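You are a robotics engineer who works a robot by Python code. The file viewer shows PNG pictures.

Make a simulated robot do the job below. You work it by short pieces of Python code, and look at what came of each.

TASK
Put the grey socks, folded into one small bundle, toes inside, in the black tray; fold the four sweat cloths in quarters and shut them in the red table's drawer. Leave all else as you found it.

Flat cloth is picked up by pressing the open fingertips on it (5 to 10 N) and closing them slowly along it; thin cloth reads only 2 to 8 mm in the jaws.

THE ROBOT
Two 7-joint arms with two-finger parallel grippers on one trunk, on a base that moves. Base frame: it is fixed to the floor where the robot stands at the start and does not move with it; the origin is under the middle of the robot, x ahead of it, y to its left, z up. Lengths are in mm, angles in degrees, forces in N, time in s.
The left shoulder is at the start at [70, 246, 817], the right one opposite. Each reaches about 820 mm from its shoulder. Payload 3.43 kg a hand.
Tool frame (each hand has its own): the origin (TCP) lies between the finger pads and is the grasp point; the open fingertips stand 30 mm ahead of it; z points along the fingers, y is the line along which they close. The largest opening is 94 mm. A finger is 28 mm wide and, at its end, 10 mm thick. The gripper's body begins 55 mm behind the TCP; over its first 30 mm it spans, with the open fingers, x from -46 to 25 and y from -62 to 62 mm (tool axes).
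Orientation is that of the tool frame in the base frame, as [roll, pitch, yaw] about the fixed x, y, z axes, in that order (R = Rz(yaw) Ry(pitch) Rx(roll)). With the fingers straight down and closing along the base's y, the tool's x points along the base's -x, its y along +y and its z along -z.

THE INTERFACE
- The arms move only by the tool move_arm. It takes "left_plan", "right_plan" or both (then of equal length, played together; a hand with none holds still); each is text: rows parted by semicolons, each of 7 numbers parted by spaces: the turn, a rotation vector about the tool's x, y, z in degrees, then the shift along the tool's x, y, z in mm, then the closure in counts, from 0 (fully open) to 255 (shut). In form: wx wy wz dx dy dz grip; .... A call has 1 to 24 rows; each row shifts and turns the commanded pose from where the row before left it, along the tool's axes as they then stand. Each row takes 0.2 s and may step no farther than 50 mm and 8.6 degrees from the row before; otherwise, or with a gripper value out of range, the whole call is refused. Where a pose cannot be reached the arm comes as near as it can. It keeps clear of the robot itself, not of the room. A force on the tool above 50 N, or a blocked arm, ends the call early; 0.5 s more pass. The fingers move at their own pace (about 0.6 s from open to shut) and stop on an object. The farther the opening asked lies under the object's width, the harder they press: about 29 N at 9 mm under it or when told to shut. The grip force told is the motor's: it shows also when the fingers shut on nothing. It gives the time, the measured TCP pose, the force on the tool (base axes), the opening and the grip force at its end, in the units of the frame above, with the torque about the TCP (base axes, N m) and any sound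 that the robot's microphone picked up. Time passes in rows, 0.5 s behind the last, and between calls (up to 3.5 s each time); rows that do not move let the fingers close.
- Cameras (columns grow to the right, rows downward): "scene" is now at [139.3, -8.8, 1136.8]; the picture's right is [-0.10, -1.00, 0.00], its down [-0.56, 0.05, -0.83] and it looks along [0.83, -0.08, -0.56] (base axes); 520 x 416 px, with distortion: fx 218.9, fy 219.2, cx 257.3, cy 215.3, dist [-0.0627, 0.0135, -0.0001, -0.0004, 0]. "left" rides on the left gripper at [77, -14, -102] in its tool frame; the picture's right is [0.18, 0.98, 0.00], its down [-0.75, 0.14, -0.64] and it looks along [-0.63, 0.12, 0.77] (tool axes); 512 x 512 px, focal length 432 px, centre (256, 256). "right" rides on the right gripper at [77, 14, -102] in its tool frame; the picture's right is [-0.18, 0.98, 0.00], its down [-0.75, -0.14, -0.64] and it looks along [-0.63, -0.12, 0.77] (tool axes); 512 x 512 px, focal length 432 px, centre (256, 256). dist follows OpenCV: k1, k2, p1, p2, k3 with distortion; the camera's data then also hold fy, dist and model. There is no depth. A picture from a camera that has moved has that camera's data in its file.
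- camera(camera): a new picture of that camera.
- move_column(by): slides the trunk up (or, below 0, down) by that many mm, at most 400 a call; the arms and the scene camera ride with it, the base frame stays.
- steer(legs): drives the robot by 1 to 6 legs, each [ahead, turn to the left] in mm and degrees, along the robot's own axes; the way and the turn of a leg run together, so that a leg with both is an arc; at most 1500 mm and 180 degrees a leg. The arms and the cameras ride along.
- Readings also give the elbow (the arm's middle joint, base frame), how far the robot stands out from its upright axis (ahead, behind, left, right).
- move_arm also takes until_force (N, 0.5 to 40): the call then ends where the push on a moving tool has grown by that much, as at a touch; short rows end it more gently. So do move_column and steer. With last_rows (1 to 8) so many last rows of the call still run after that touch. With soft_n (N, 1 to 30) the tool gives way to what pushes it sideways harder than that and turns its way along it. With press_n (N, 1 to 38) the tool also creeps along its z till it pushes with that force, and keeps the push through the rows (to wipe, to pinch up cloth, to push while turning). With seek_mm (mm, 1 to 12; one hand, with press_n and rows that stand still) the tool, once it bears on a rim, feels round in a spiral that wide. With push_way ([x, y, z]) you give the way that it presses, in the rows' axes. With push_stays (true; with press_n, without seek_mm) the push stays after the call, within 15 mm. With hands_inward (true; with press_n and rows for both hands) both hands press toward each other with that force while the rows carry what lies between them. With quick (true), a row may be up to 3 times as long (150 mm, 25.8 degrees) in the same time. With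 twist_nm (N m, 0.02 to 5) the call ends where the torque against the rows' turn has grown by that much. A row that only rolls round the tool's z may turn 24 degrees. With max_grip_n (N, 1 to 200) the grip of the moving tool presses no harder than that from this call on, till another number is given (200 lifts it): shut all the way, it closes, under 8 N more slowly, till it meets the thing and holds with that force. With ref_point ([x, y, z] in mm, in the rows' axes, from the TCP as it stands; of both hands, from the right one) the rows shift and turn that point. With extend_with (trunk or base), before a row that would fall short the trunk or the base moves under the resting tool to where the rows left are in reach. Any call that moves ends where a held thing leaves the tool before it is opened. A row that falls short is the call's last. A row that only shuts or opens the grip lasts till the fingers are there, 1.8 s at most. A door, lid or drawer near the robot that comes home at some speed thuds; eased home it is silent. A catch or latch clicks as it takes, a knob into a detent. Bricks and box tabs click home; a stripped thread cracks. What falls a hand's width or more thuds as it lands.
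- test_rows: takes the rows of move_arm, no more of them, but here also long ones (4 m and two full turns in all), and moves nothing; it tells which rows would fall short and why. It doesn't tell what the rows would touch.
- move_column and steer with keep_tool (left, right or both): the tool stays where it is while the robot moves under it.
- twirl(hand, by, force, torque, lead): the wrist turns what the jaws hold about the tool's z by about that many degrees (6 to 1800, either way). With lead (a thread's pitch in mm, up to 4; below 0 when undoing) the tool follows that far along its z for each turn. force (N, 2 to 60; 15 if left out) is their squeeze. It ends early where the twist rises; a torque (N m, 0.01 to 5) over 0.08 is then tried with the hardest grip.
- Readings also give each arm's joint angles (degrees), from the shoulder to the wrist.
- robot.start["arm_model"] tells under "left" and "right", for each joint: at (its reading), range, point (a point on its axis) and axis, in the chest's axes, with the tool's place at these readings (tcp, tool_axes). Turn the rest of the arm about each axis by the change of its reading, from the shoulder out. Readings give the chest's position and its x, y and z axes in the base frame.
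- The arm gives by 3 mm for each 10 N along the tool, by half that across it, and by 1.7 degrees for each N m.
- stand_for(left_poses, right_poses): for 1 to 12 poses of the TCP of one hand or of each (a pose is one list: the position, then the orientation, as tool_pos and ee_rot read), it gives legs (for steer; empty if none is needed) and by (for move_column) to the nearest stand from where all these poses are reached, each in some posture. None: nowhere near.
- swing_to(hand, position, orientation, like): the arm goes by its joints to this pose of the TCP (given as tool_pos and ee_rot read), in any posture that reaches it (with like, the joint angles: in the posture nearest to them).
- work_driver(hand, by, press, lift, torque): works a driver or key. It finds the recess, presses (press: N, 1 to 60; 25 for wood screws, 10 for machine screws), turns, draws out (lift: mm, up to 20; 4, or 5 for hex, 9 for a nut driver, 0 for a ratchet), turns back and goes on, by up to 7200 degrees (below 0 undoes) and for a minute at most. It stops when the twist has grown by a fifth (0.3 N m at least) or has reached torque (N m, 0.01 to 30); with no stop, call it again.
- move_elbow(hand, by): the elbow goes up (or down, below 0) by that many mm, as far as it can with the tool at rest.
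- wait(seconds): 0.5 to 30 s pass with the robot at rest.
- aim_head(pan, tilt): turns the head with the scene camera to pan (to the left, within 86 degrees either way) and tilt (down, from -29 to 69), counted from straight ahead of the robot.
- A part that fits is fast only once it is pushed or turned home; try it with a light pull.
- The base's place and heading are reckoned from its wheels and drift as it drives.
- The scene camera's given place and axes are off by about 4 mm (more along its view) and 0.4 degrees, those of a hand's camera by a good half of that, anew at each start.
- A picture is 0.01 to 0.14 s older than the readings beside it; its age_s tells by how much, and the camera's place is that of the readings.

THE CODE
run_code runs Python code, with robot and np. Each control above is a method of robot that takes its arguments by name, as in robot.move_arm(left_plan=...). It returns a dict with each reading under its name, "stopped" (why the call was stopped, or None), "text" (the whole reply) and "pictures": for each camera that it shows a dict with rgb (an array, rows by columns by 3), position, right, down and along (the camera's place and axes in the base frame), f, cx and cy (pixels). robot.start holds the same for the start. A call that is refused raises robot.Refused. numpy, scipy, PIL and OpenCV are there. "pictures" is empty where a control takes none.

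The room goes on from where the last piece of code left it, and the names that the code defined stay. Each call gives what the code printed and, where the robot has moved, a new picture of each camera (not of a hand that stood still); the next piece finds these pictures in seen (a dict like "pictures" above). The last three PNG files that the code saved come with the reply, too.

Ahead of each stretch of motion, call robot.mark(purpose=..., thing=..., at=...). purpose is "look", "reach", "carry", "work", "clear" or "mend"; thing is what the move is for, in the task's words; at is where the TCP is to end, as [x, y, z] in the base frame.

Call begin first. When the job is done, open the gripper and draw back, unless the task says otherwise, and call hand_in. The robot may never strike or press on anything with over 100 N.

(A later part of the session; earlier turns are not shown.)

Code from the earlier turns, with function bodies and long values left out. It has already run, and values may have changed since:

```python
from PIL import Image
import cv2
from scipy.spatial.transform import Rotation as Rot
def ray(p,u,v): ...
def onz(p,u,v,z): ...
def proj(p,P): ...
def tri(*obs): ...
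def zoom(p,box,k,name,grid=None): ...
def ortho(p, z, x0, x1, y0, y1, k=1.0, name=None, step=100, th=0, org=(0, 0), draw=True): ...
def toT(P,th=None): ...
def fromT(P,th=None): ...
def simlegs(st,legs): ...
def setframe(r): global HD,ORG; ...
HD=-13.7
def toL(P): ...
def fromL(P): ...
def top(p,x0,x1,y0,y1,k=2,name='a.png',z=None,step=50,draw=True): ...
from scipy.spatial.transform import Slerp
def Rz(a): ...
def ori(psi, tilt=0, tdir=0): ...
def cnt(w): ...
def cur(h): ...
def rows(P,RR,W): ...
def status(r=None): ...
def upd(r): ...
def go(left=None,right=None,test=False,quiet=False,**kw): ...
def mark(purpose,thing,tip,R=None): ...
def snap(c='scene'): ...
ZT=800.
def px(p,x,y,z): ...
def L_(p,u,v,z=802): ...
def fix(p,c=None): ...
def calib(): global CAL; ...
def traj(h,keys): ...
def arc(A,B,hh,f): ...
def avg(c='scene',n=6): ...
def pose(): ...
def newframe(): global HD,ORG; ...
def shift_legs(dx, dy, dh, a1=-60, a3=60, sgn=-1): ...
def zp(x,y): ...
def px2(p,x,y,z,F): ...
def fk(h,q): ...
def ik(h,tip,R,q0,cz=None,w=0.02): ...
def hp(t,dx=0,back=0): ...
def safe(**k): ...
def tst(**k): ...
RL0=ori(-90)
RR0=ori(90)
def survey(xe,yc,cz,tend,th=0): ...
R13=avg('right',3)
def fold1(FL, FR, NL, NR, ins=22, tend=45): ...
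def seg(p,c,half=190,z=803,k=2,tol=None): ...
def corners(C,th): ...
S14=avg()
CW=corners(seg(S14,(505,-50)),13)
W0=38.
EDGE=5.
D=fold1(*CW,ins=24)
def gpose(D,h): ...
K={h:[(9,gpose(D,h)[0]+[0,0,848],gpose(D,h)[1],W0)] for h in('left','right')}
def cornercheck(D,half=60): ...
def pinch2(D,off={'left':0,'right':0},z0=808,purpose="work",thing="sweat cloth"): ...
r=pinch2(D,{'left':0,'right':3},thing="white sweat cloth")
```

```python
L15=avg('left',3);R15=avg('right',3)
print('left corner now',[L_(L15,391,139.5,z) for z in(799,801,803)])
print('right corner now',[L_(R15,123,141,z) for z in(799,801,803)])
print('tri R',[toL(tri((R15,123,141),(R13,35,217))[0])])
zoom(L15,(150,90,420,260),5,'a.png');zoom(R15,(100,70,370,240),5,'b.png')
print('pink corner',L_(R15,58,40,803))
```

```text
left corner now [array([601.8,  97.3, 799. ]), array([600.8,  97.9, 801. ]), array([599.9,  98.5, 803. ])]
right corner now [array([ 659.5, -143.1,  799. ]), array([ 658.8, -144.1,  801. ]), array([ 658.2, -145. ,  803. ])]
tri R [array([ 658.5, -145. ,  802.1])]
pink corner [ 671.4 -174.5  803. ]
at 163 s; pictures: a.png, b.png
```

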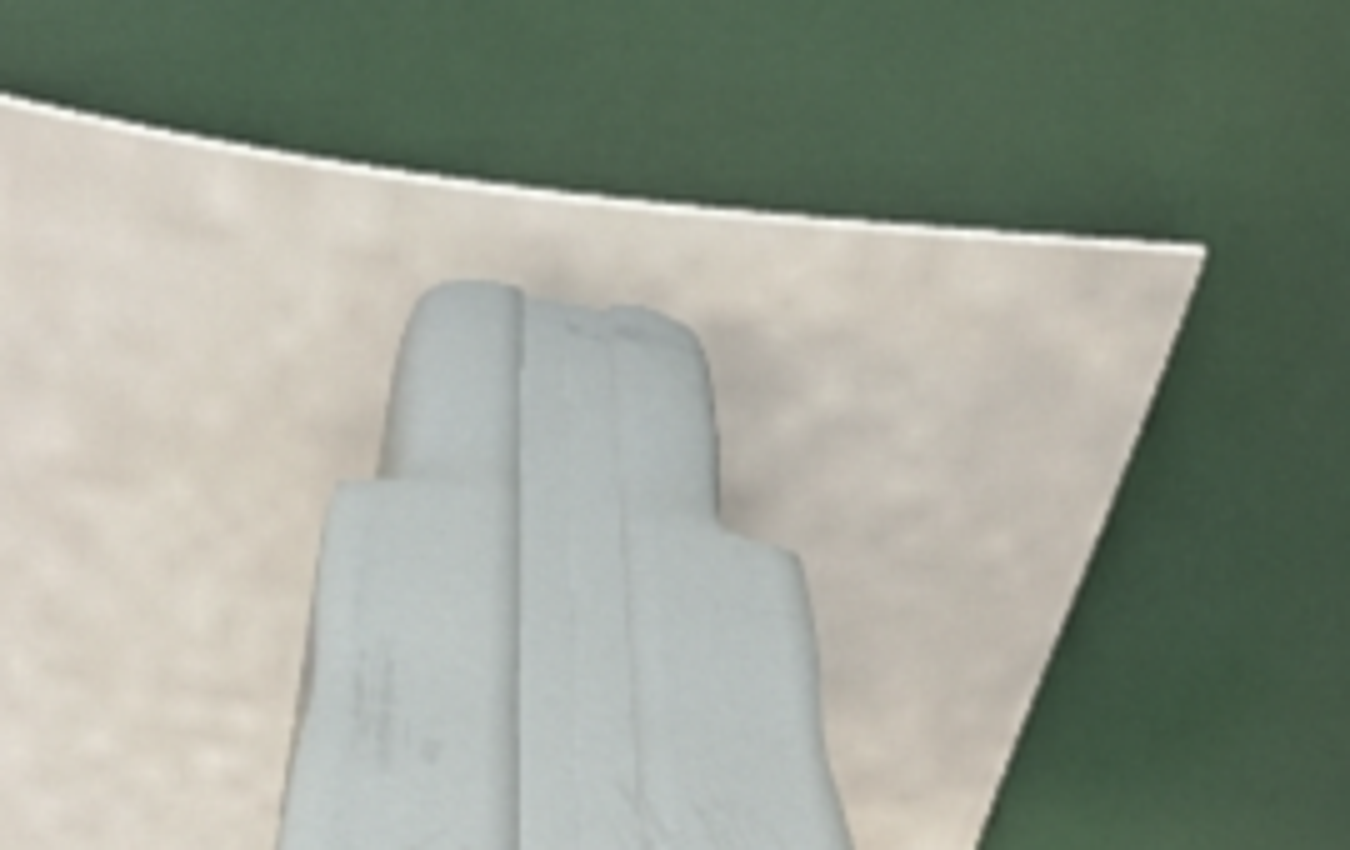

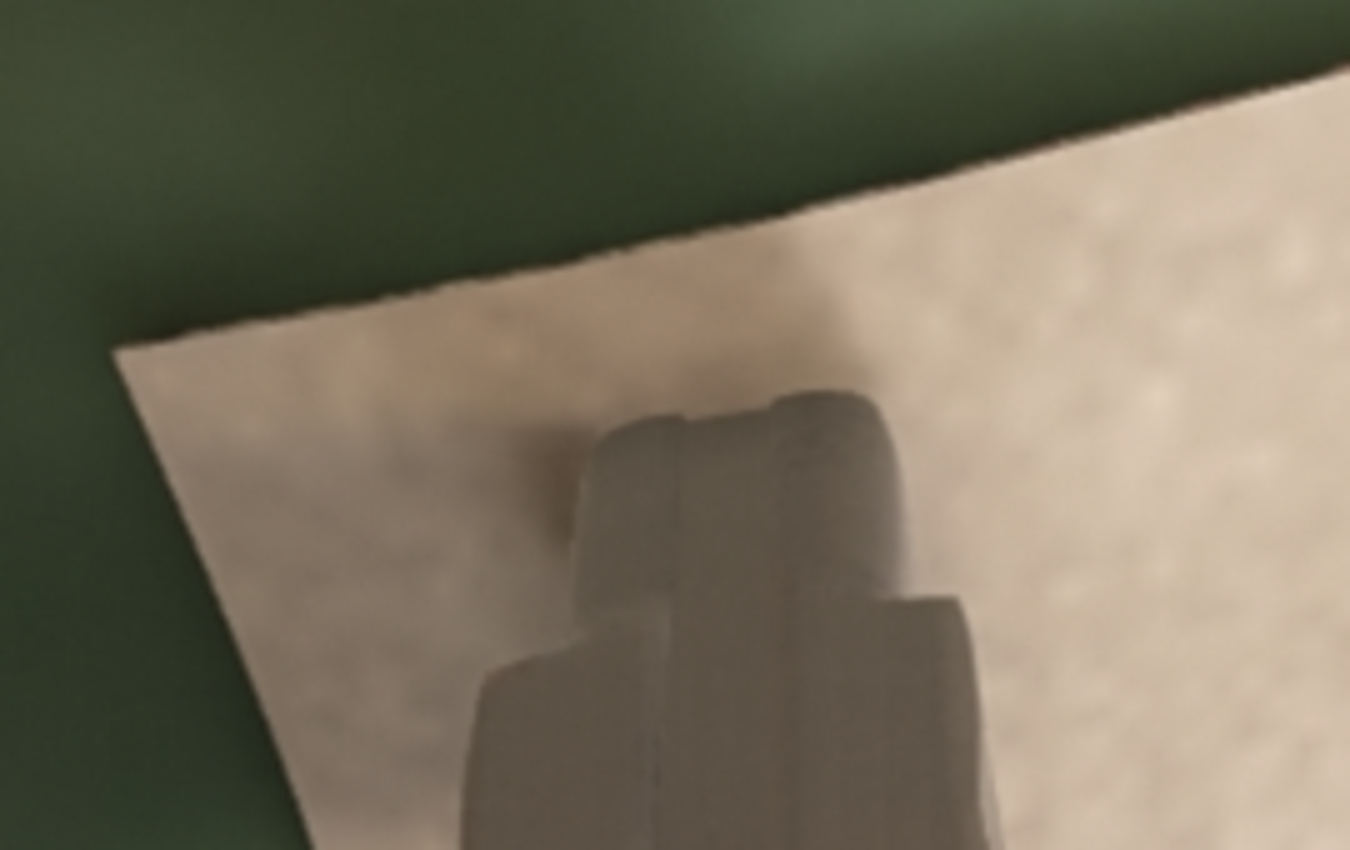

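```python
W0=66.;EDGE=7.
D=fold1((600.5,98),(658.5,-144.5),CW[2],CW[3],ins=24)
mark("mend","white sweat cloth",gpose(D,'left')[0]+[0,0,802])
K={h:[(2,cur(h)[0]+[0,0,9],None,0),(5,gpose(D,h)[0]+[0,0,807],gpose(D,h)[1],W0),(6,None,None,W0)] for h in('left','right')}
go(quiet=True,**K)
K={}
for h in('left','right'):
    p,R=cur(h);K[h]=[(3,p,None,W0),(15,p-(W0/2-1.5)*D['n0'],None,0),(17,None,None,0)]
r=go(press_n=7,**K)
```

```text
left tip [536.5  58.1 799.9] z [0.0, 0.0, -1.0] y [0.97, 0.24, 0.0] F [8.  0.3 7.1] w 0.0 gf 22.5 q [72.9, 21.6, 91.8, 79.5, -74.3, -99.6, 13.1] elb [ 339.6  325.  1070. ]
right tip [ 584.9 -137.6  801.4] z [0.0, 0.0, -1.0] y [-0.97, -0.23, -0.0] F [7.6 2.4 7.3] w 0.0 gf 22.6 q [60.8, 24.6, 113.7, 72.3, -82.2, -111.0, -25.7] elb [ 317.1 -342.1 1028. ]
t 167.7 stopped None chest [   1.8    0.4 1151.4]
TEXT ["left joints allow a turn about the tool's z of: [180.0, -210.0]", "right joints allow a turn about the tool's z of: [200.0, -140.0]"]
at 168 s; pictures: scene, right, left
```

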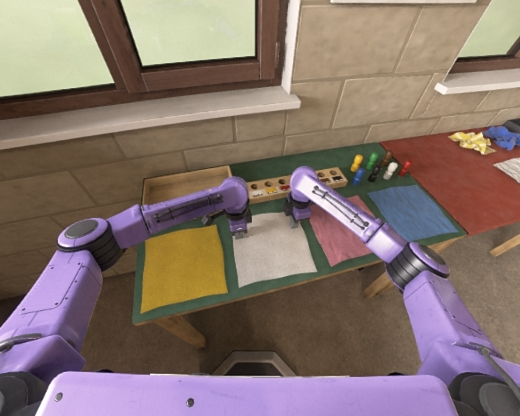

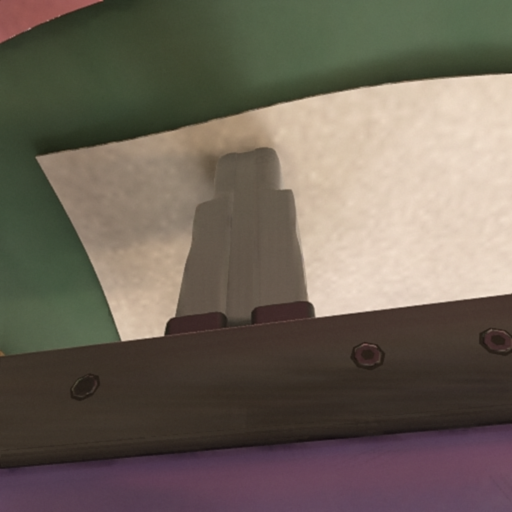

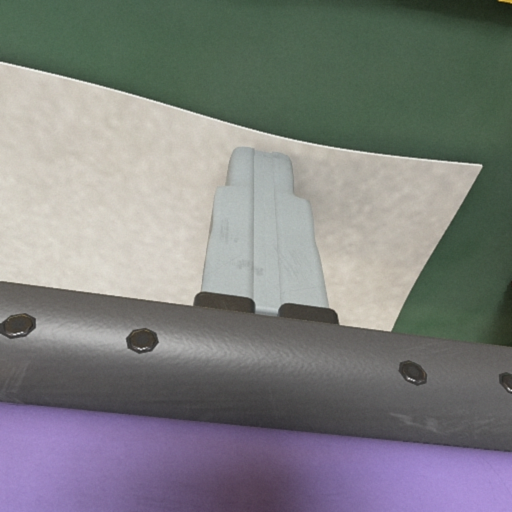

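```python
W0=84.;EDGE=-2.
D=fold1((600.5,98),(658.5,-144.5),CW[2],CW[3],ins=11)
mark("mend","white sweat cloth",gpose(D,'left')[0]+[0,0,802])
K={h:[(2,cur(h)[0]+[0,0,9],None,0),(6,gpose(D,h)[0]+[0,0,807],gpose(D,h)[1],W0),(7,None,None,W0)] for h in('left','right')}
go(quiet=True,**K)
La,Ra_=avg('left',2),avg('right',2)
K={}
for h in('left','right'):
    p,R=cur(h);K[h]=[(3,p,None,W0),(19,p,None,0),(21,None,None,0)]
r=go(press_n=9,**K)
Image.fromarray(np.hstack([La['rgb'],Ra_['rgb']])).save('a.png')
```

```text
left tip [561.7  76.9 799.9] z [-0.0, -0.0, -1.0] y [0.97, 0.24, -0.0] F [3.7 0.2 9.2] w 0.0 gf 20.7 q [74.3, 21.1, 90.9, 73.3, -72.8, -97.8, 6.4] elb [ 341.8  322.8 1076. ]
right tip [ 613.7 -143.9  801.4] z [0.0, 0.0, -1.0] y [-0.97, -0.23, -0.0] F [2.1 1.  9.1] w 0.0 gf 19.7 q [64.4, 20.3, 112.4, 61.0, -82.4, -108.0, -32.5] elb [ 330.2 -321.2 1040. ]
t 177.0 stopped None chest [  -0.     0.3 1151.4]
TEXT ["left joints allow a turn about the tool's z of: [180.0, -170.0]", "right joints allow a turn about the tool's z of: [200.0, -140.0]"]
at 177 s; pictures: scene, right, left, a.png
```

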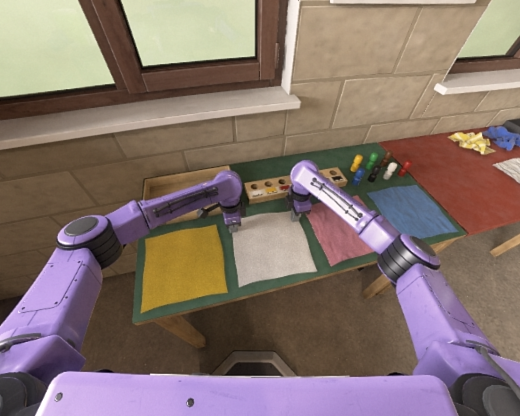

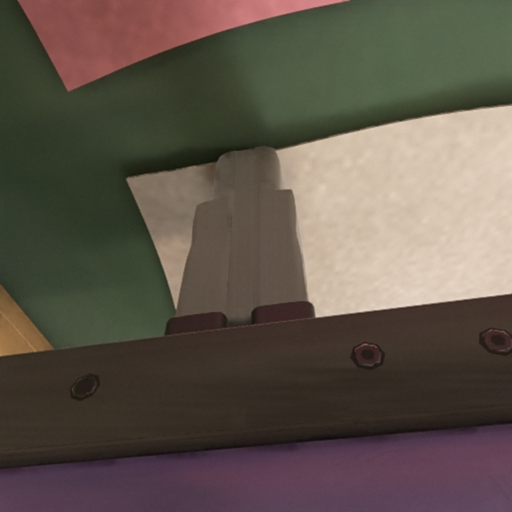

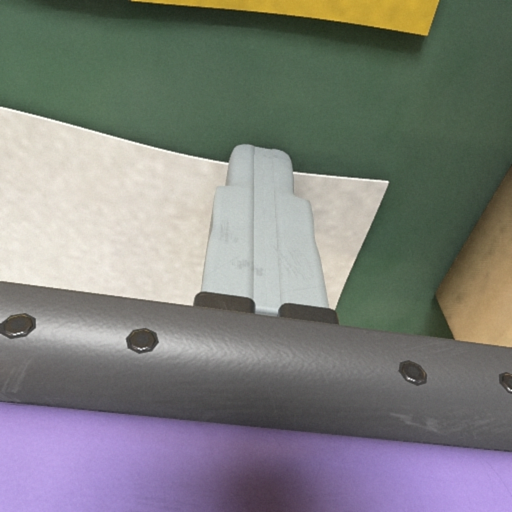

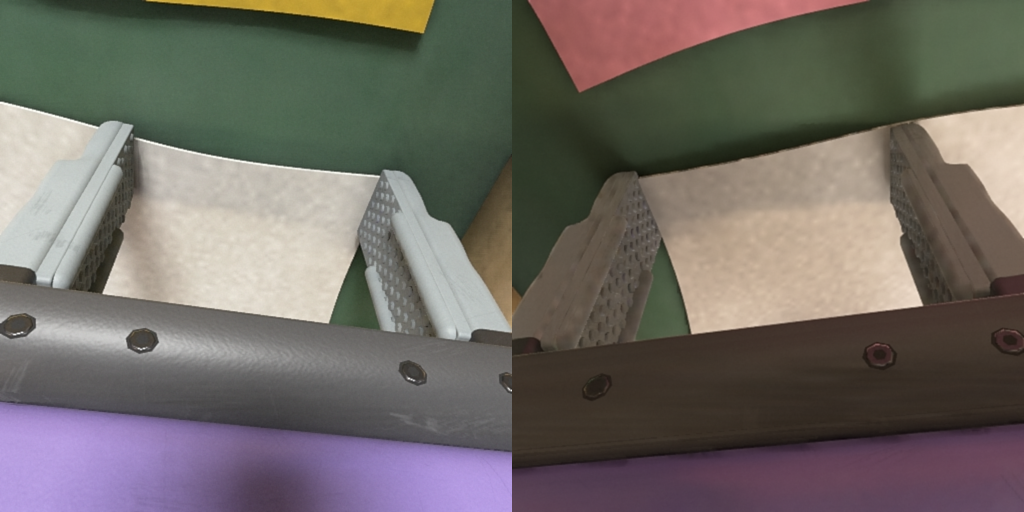

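```python
mark("look","pink cloth, whether it can be picked up",(615,-235,802))
pl,Rl=cur('left');pr,Rr=cur('right')
r=safe(left=[(3,pl+[-3,0,50],None,20),(9,(520,200,930),ori(-85),50)],right=[(3,pr+[0,-15,30],None,20),(6,(612,-228,830),ori(105),50),(9,(612,-232,809),ori(105),50)],quiet=True)
Ra_=avg('right',2)
p,R=cur('right')
r=go(right=[(4,p,None,50),(7,p,None,36),(9,None,None,36)],press_n=7)
Image.fromarray(np.hstack([Ra_['rgb'],avg('right',2)['rgb']])).save('a.png')
```

```text
left tip [520.  201.  925.8] z [-0.01, -0.0, -1.0] y [1.0, 0.08, -0.01] F [0.1 0.3 0.2] w 50.0 gf 0.1 q [84.6, 47.8, 95.7, 98.7, -56.2, -112.7, 2.4] elb [ 286.8  440.6 1135. ]
right tip [ 612.8 -231.8  802.9] z [-0.0, -0.0, -1.0] y [-0.97, -0.26, 0.0] F [ 0.9 -0.   7.3] w 36.7 gf 1.4 q [62.4, 31.0, 115.0, 65.3, -80.7, -108.0, -40.9] elb [ 309.9 -372.6 1042. ]
t 182.0 stopped None chest [   0.8    0.4 1152.3]
TEXT ["right joints allow a turn about the tool's z of: [210.0, -130.0]"]
at 182 s; pictures: scene, right, left, a.png
```

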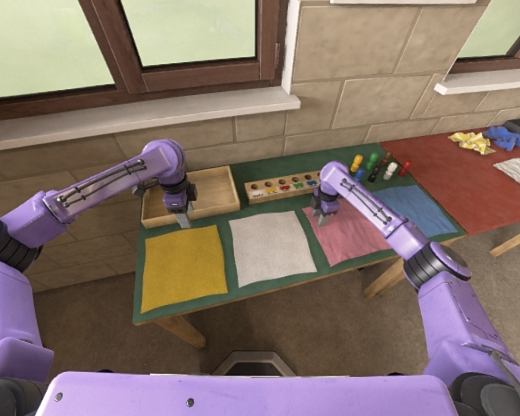

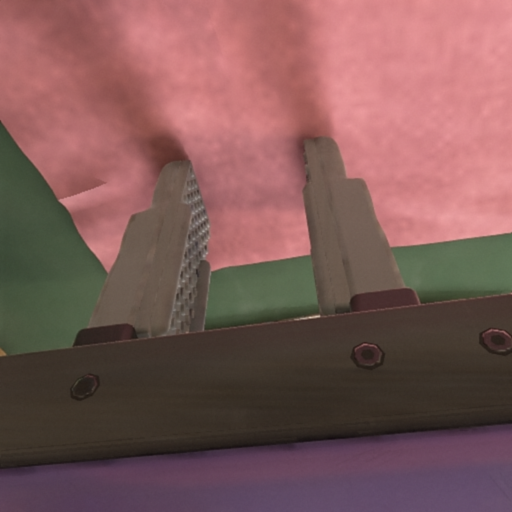

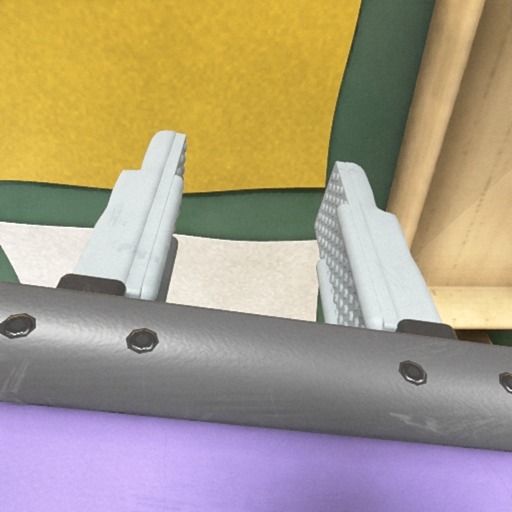

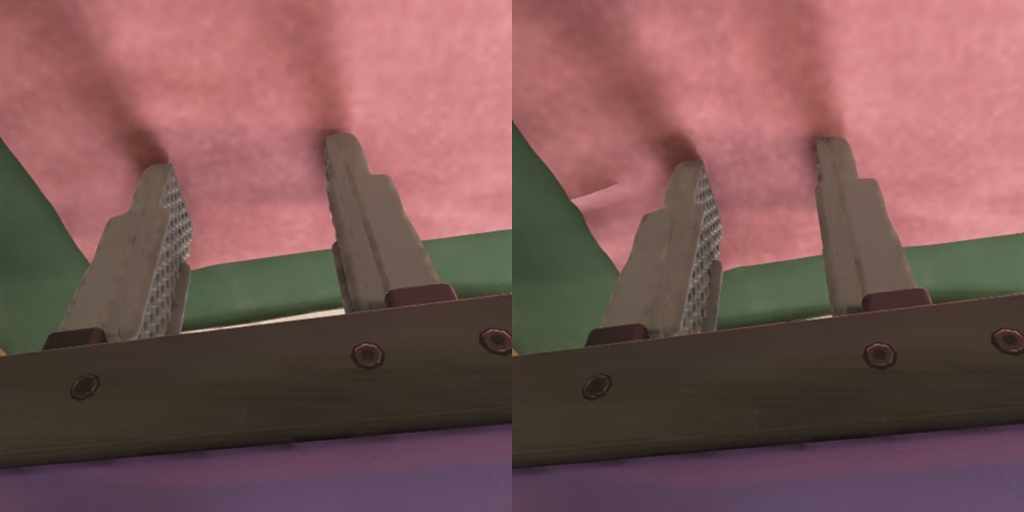

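```python
p,R=cur('right')
mark("clear","pink cloth",(500,-260,1010))
go(right=[(3,p,None,50),(4,None,None,50)],press_n=6,quiet=True)
p,R=cur('right')
r=safe(right=[(3,p+[-3,0,50],None,50),(10,(500,-260,1010),RR0,50)],left=[(10,(500,260,1010),RL0,50)])
S16=avg();top(S16,250,950,-800,420,1.4,'a.png',z=803,step=50);
print(corners(seg(S16,(590,-340)),14))
```

```text
left tip [ 500.8  260.1 1009.7] z [-0.0, -0.01, -1.0] y [1.0, -0.0, -0.0] F [ 0.7 -0.1 -0.5] w 50.0 gf 0.1 q [95.3, 57.8, 96.1, 102.8, -41.6, -123.6, -1.4] elb [ 249.4  475.7 1171. ]
right tip [ 501.9 -259.9 1007.2] z [-0.01, -0.0, -1.0] y [-1.0, 0.0, 0.01] F [ 0.5 -0.6 -1.3] w 49.7 gf 0.0 q [83.5, 55.8, 110.1, 102.3, -40.9, -133.6, 5.4] elb [ 256.7 -470.2 1140. ]
t 185.7 stopped None chest [   1.3   -0.  1151. ]
TEXT ["left joints allow a turn about the tool's z of: [200.0, -260.0]", "right joints allow a turn about the tool's z of: [260.0, -200.0]"]
[array([ 665.2, -180.2]), array([ 713.8, -472.2]), array([ 427.2, -245.2]), array([ 499.2, -484.8])]
at 186 s; pictures: scene, right, left, a.png
```

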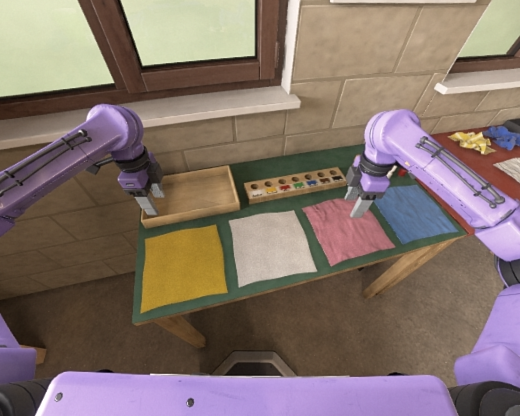

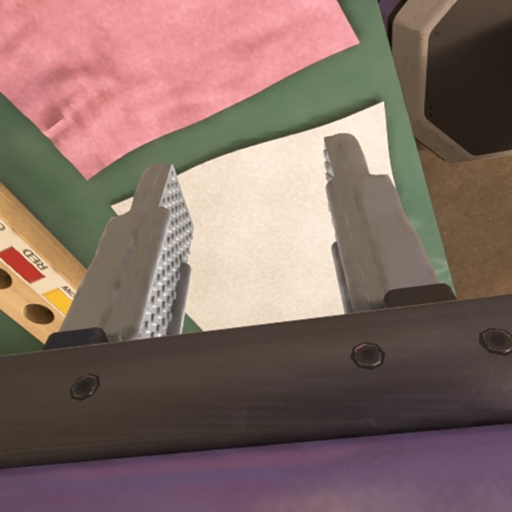

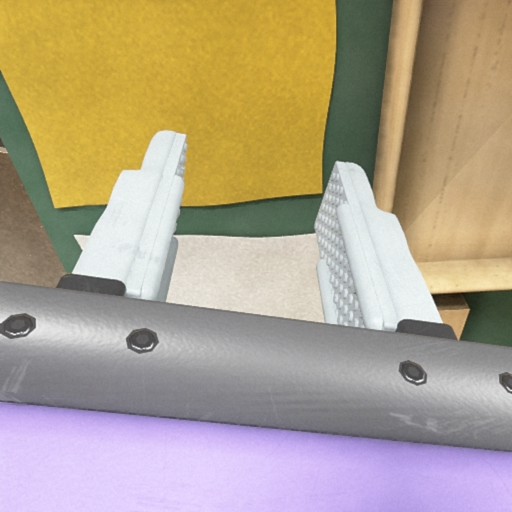

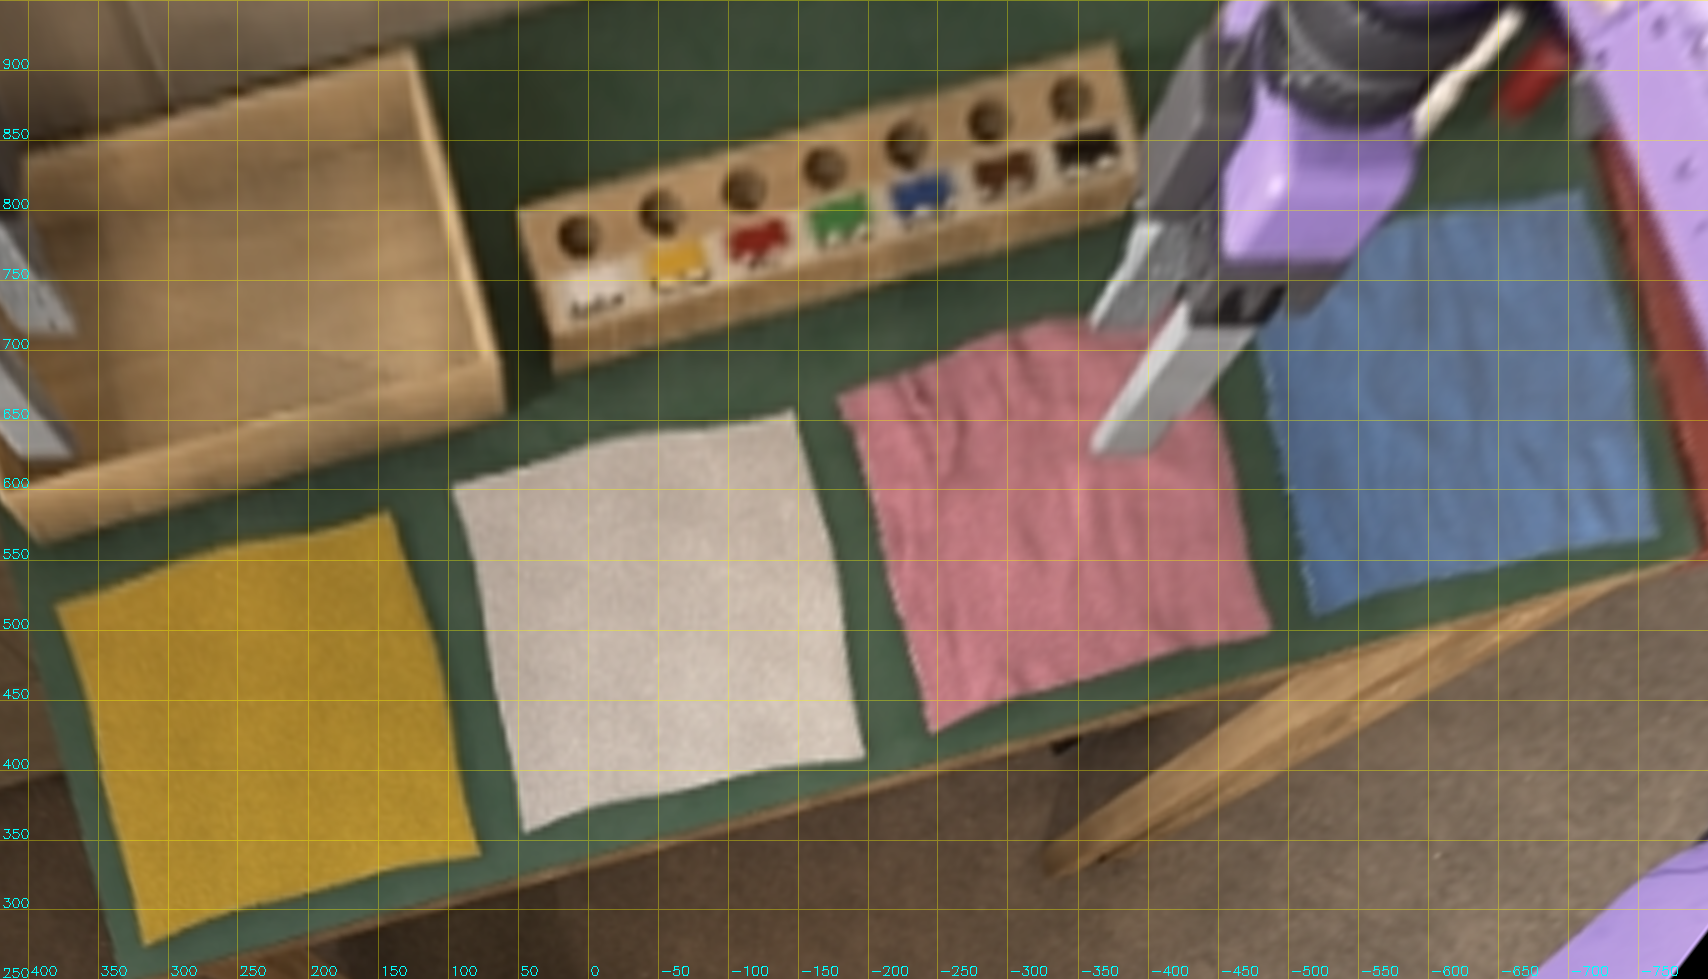

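```python
l=shift_legs(305,-1295,14.8,a1=0,a3=60,sgn=1);legs=[[float(a),float(b)] for a,b in l];print(legs)
mark("reach","sweat cloths on the red table",(850,-1400,ZT+5))
r=robot.steer(legs=legs);upd(r);print(r['stopped'])
print('new place in old frame',toL(r['chest position']));newframe();print(HD)
S17=avg();top(S17,50,1050,-750,500,1.3,'a.png',z=802);
```

```text
[[0.0, -78.4], [1293.0, 0.0], [60.0, 93.2]]
None
new place in old frame [  331.7 -1287.8  1151.1]
-11.051500956892898
at 200 s; pictures: scene, right, left, a.png
```

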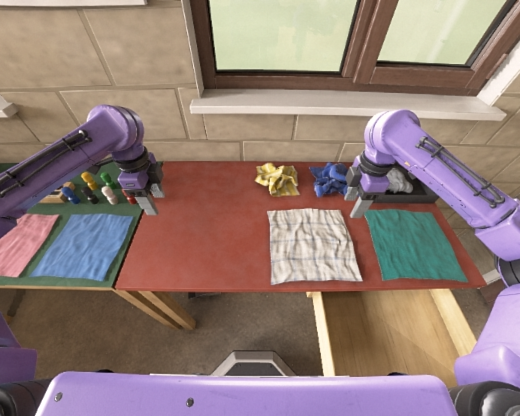

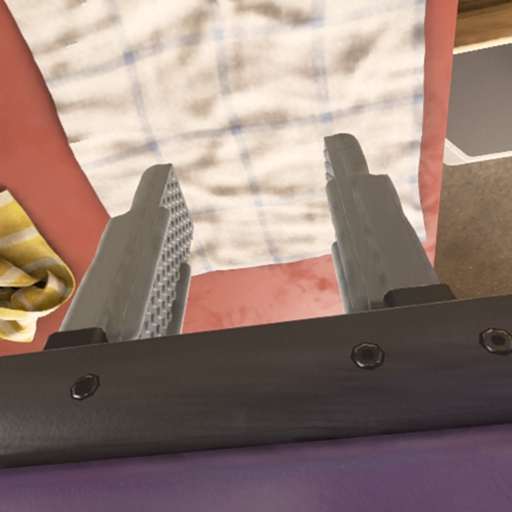

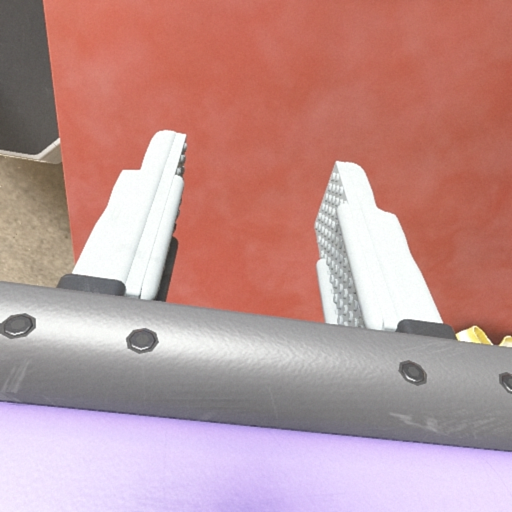

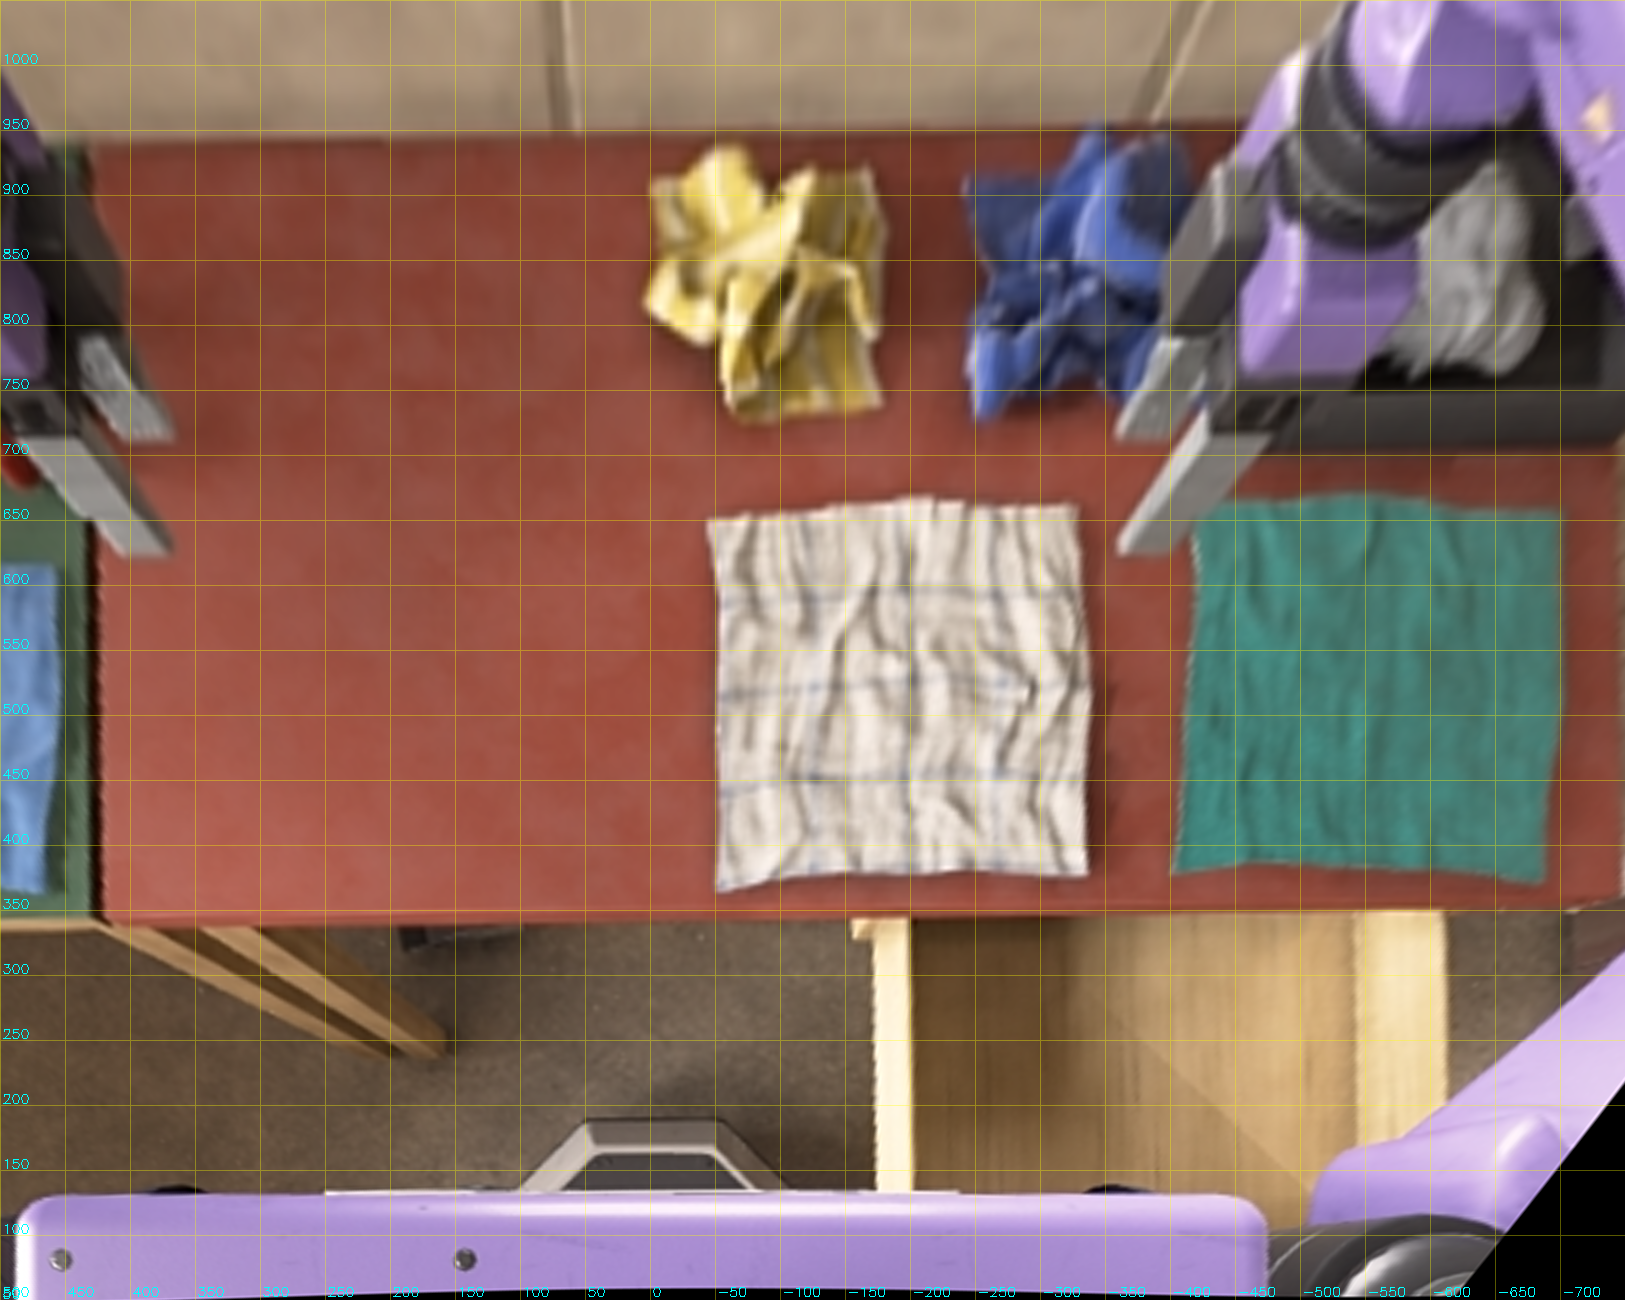

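```python
mark("reach","checked sweat cloth",(508,-70,802))
r=safe(left=[(7,(508,-10,880),RL0,90),(11,(508,-70,809),RL0,90)],quiet=True)
p,R=cur('left')
mark("carry","checked sweat cloth",(503,122,802))
r=go(left=[(3,p,None,90),(19,p+[-4,192,0],None,90)],press_n=5)
S=avg();top(S,300,750,-300,250,2.2,'a.png',z=803,step=20);
```

```text
left max step [50.  0.]
left tip [504.2 120.9 801.6] z [0.0, -0.0, -1.0] y [1.0, 0.0, 0.0] F [ 0.9 -1.6  4.5] w 89.9 gf 0.0 q [79.7, 35.3, 82.1, 93.9, -72.2, -91.7, -2.4] elb [ 318.6  389.3 1102. ]
right tip [ 499.6 -260.2 1007.2] z [-0.01, -0.0, -1.0] y [-1.0, -0.01, 0.01] F [-0.9  0.2  0.2] w 49.7 gf 0.1 q [83.7, 55.9, 109.8, 102.3, -40.8, -133.4, 4.8] elb [ 255.3 -470.8 1141. ]
t 206.8 stopped None chest [  -0.4   -0.5 1151.4]
TEXT ["left joints allow a turn about the tool's z of: [170.0, -180.0]"]
at 207 s; pictures: scene, left, a.png
```

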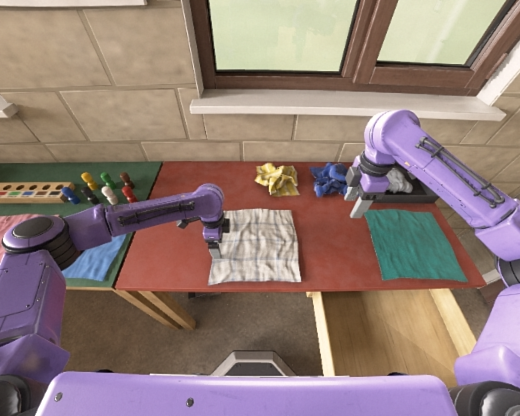

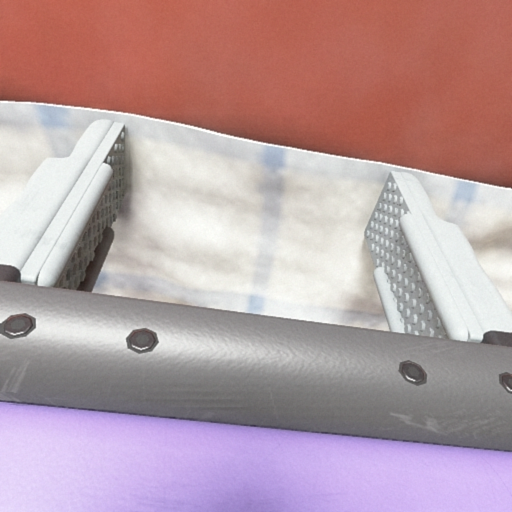

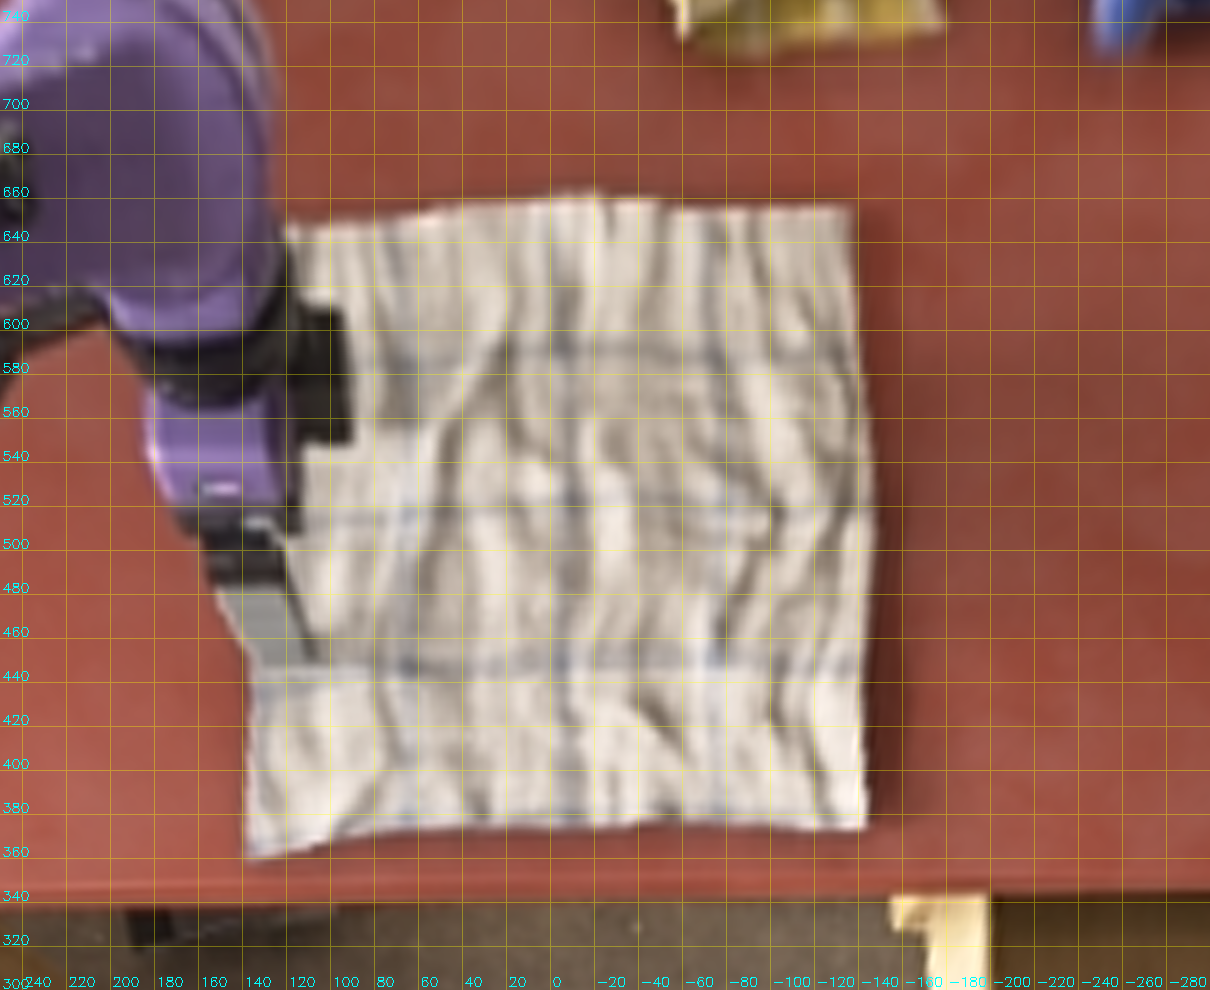

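```python
W0=44.;EDGE=6.
CC=[(647,146),(657,-137),(359,139),(373,-145)]
D=fold1(*CC,ins=26)
pl,_=cur('left')
def hov(D,h,z=842): return gpose(D,h)[0]+[0,0,z],gpose(D,h)[1],W0
mark("reach","checked sweat cloth",gpose(D,'left')[0]+[0,0,803])
r=safe(left=[(2,pl+[3,0,28],None,88),(9,*hov(D,'left'))],right=[(9,*hov(D,'right'))])
cornercheck(D)
```

```text
left tip [619.9 119.5 839.7] z [0.0, 0.0, -1.0] y [1.0, 0.03, 0.0] F [-0.2 -0.1  0.1] w 44.0 gf 0.0 q [81.7, 19.3, 87.8, 59.7, -64.4, -98.1, -17.3] elb [ 349.6  313.8 1110. ]
right tip [ 628.3 -112.2  841.7] z [-0.01, -0.0, -1.0] y [-1.0, -0.03, 0.01] F [-0.4 -0.1 -0.4] w 43.5 gf 0.1 q [71.9, 14.4, 108.2, 54.4, -76.2, -110.4, -19.0] elb [ 345.5 -291.2 1071. ]
t 209.4 stopped None chest [  -0.    -0.4 1151.3]
TEXT ["left joints allow a turn about the tool's z of: [160.0, -230.0]", "right joints allow a turn about the tool's z of: [190.0, -150.0]"]
at 209 s; pictures: scene, right, left, a.png
```

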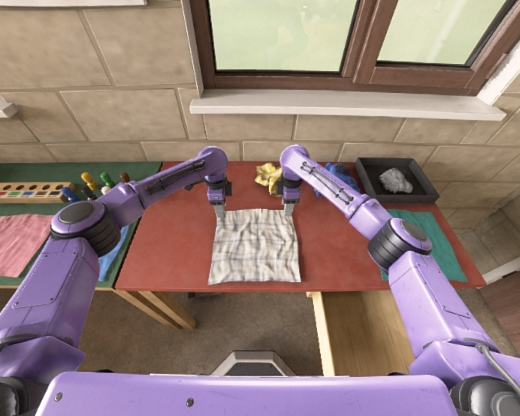

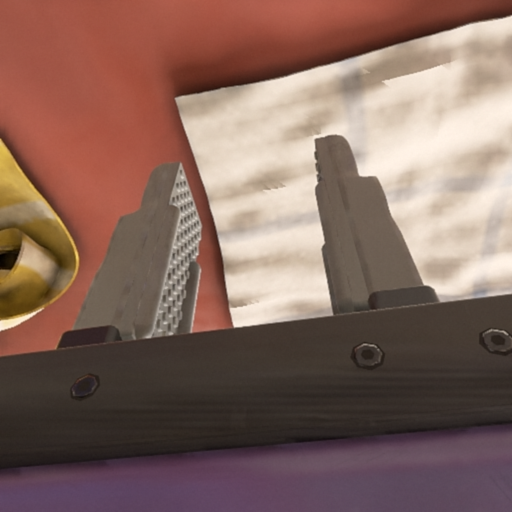

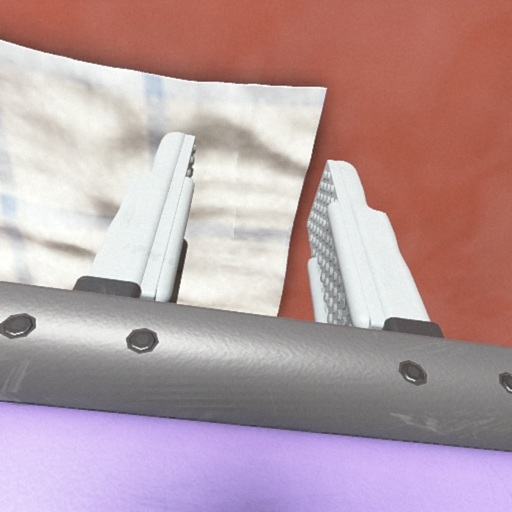

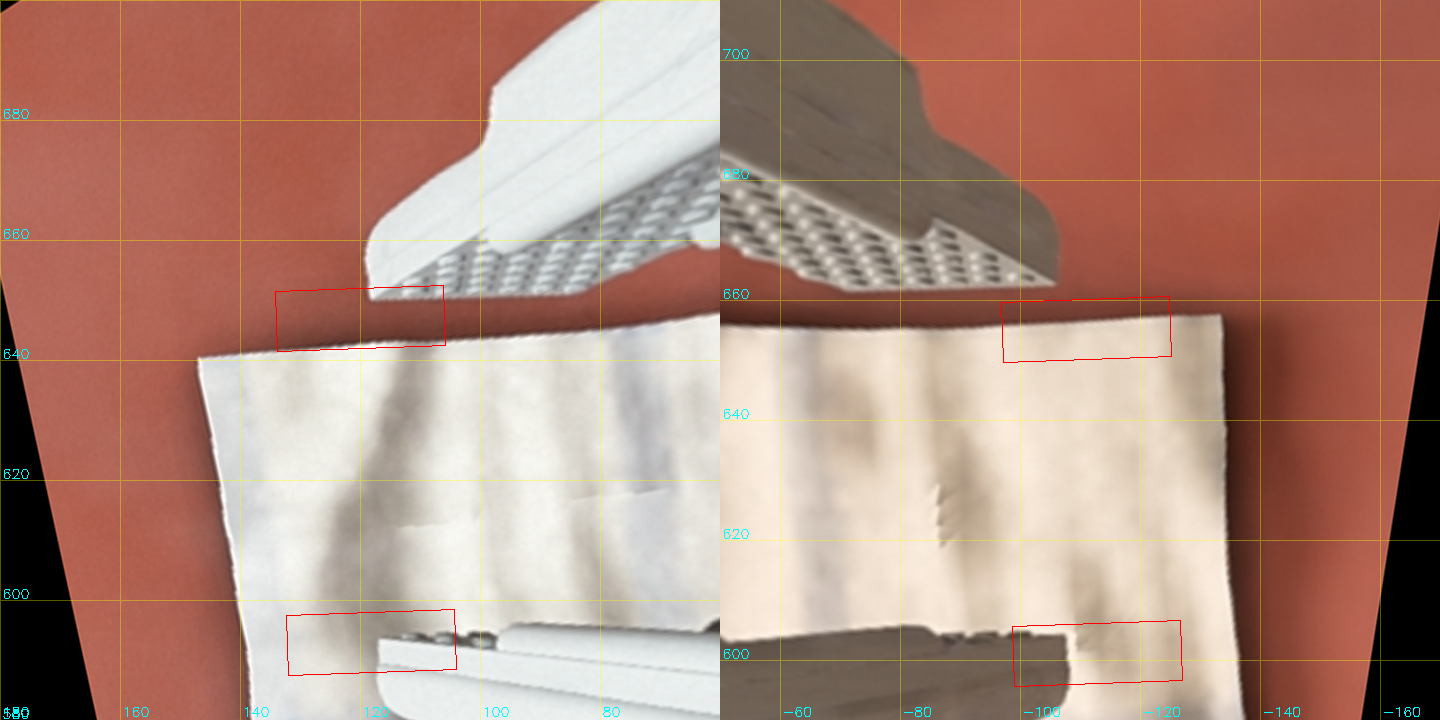

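```python
CC[0]=(641,147);CC[1]=(657.5,-134)
D=fold1(*CC,ins=26)
def pinch2(D,z0=808,purpose="work",thing="sweat cloth",n=9):
    K={h:[(4,gpose(D,h)[0]+[0,0,z0],gpose(D,h)[1],W0)] for h in('left','right')}
    go(quiet=True,**K)
    K={}
    for h in('left','right'):
        p,R=cur(h);K[h]=[(3,p,None,W0),(3+n,p-(W0/2-1.5)*D['n0'],None,0),(5+n,None,None,0)]
    mark(purpose,thing,K['left'][1][1])
    return go(press_n=7,**K)
r=pinch2(D,thing="checked sweat cloth")
```

```text
left tip [594.4 118.2 801.5] z [0.0, -0.0, -1.0] y [1.0, 0.06, 0.0] F [2.6 0.3 7.3] w 2.4 gf 29.0 q [79.7, 22.3, 83.8, 66.3, -67.6, -91.6, -14.1] elb [ 343.8  328.  1099. ]
right tip [ 608.3 -110.4  803. ] z [0.01, 0.0, -1.0] y [-1.0, -0.06, -0.01] F [ 3.  -0.5  6.5] w 2.4 gf 28.9 q [67.5, 17.6, 106.4, 60.8, -80.3, -104.8, -20.0] elb [ 335.4 -307.4 1050. ]
t 213.6 stopped None chest [  -1.3   -0.3 1151.6]
TEXT ["left joints allow a turn about the tool's z of: [160.0, -240.0]", "right joints allow a turn about the tool's z of: [190.0, -150.0]"]
at 214 s; pictures: scene, right, left
```

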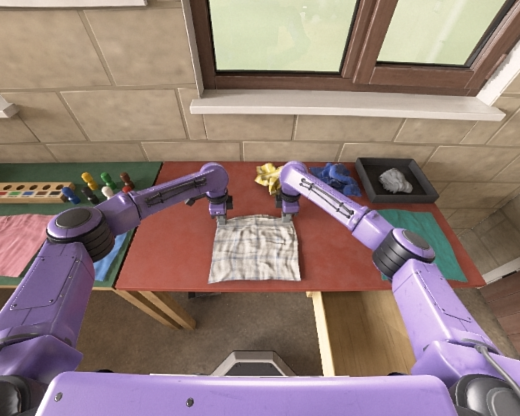

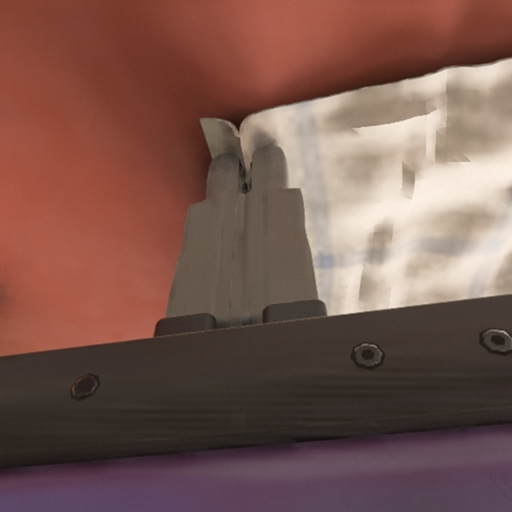

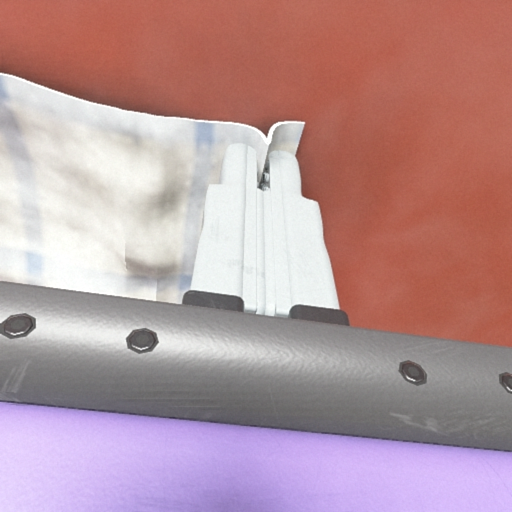

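```python
def foldkeys(D,back,tend=50,hh=85,zend=817,n=18):
    A={h:cur(h)[0] for h in('left','right')};R0={h:cur(h)[1] for h in A}
    sep=np.linalg.norm((A['left']-A['right'])[:2]);n1=D['n1'];lat=np.array([-n1[1],n1[0],0])
    mid=(D['left'][1]+D['right'][1])/2+back*n1+[0,0,zend]
    K={}
    for h,s in(('left',1),('right',-1)):
        B=mid+s*sep/2*lat;Re=ori(D[h][2]+D['th1'],tend,D['th1'])
        sl=Slerp([0,1],Rot.from_matrix([R0[h],Re]))
        K[h]=[(int(round(n*f)),arc(A[h],B,hh*(1 if f<=.5 else .9),f),sl(f**1.2).as_matrix(),0) for f in(1/6,2/6,.5,4/6,5/6,1)]
    return K
CC[2]=(355,139);CC[3]=(373,-143);D=fold1(*CC,ins=26)
K=foldkeys(D,50)
mark("work","checked sweat cloth",K['left'][-1][1],K['left'][-1][2])
r=safe(**K)
S=avg();top(S,300,750,-300,250,2.2,'a.png',z=805,step=20);
```

```text
left tip [406.  116.  815.1] z [0.76, 0.05, -0.65] y [0.65, 0.04, 0.76] F [ 1.3 -3.5 -0.8] w 2.4 gf 28.8 q [75.9, 39.8, 58.8, 135.6, -137.4, -112.4, 62.5] elb [ 297.9  411.7 1079. ]
right tip [ 420.2 -113.   814.6] z [0.76, 0.04, -0.65] y [-0.65, -0.05, -0.76] F [ 1.5 -0.6  3.7] w 2.4 gf 28.5 q [48.3, 50.9, 85.3, 135.5, -154.8, -98.8, 31.0] elb [ 222.2 -452.8 1013. ]
t 218.0 stopped None chest [   0.1   -0.3 1151.7]
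TEXT ["left joints allow a turn about the tool's z of: [240.0, -150.0]", "right joints allow a turn about the tool's z of: [160.0, -280.0]"]
at 218 s; pictures: scene, right, left, a.png
```

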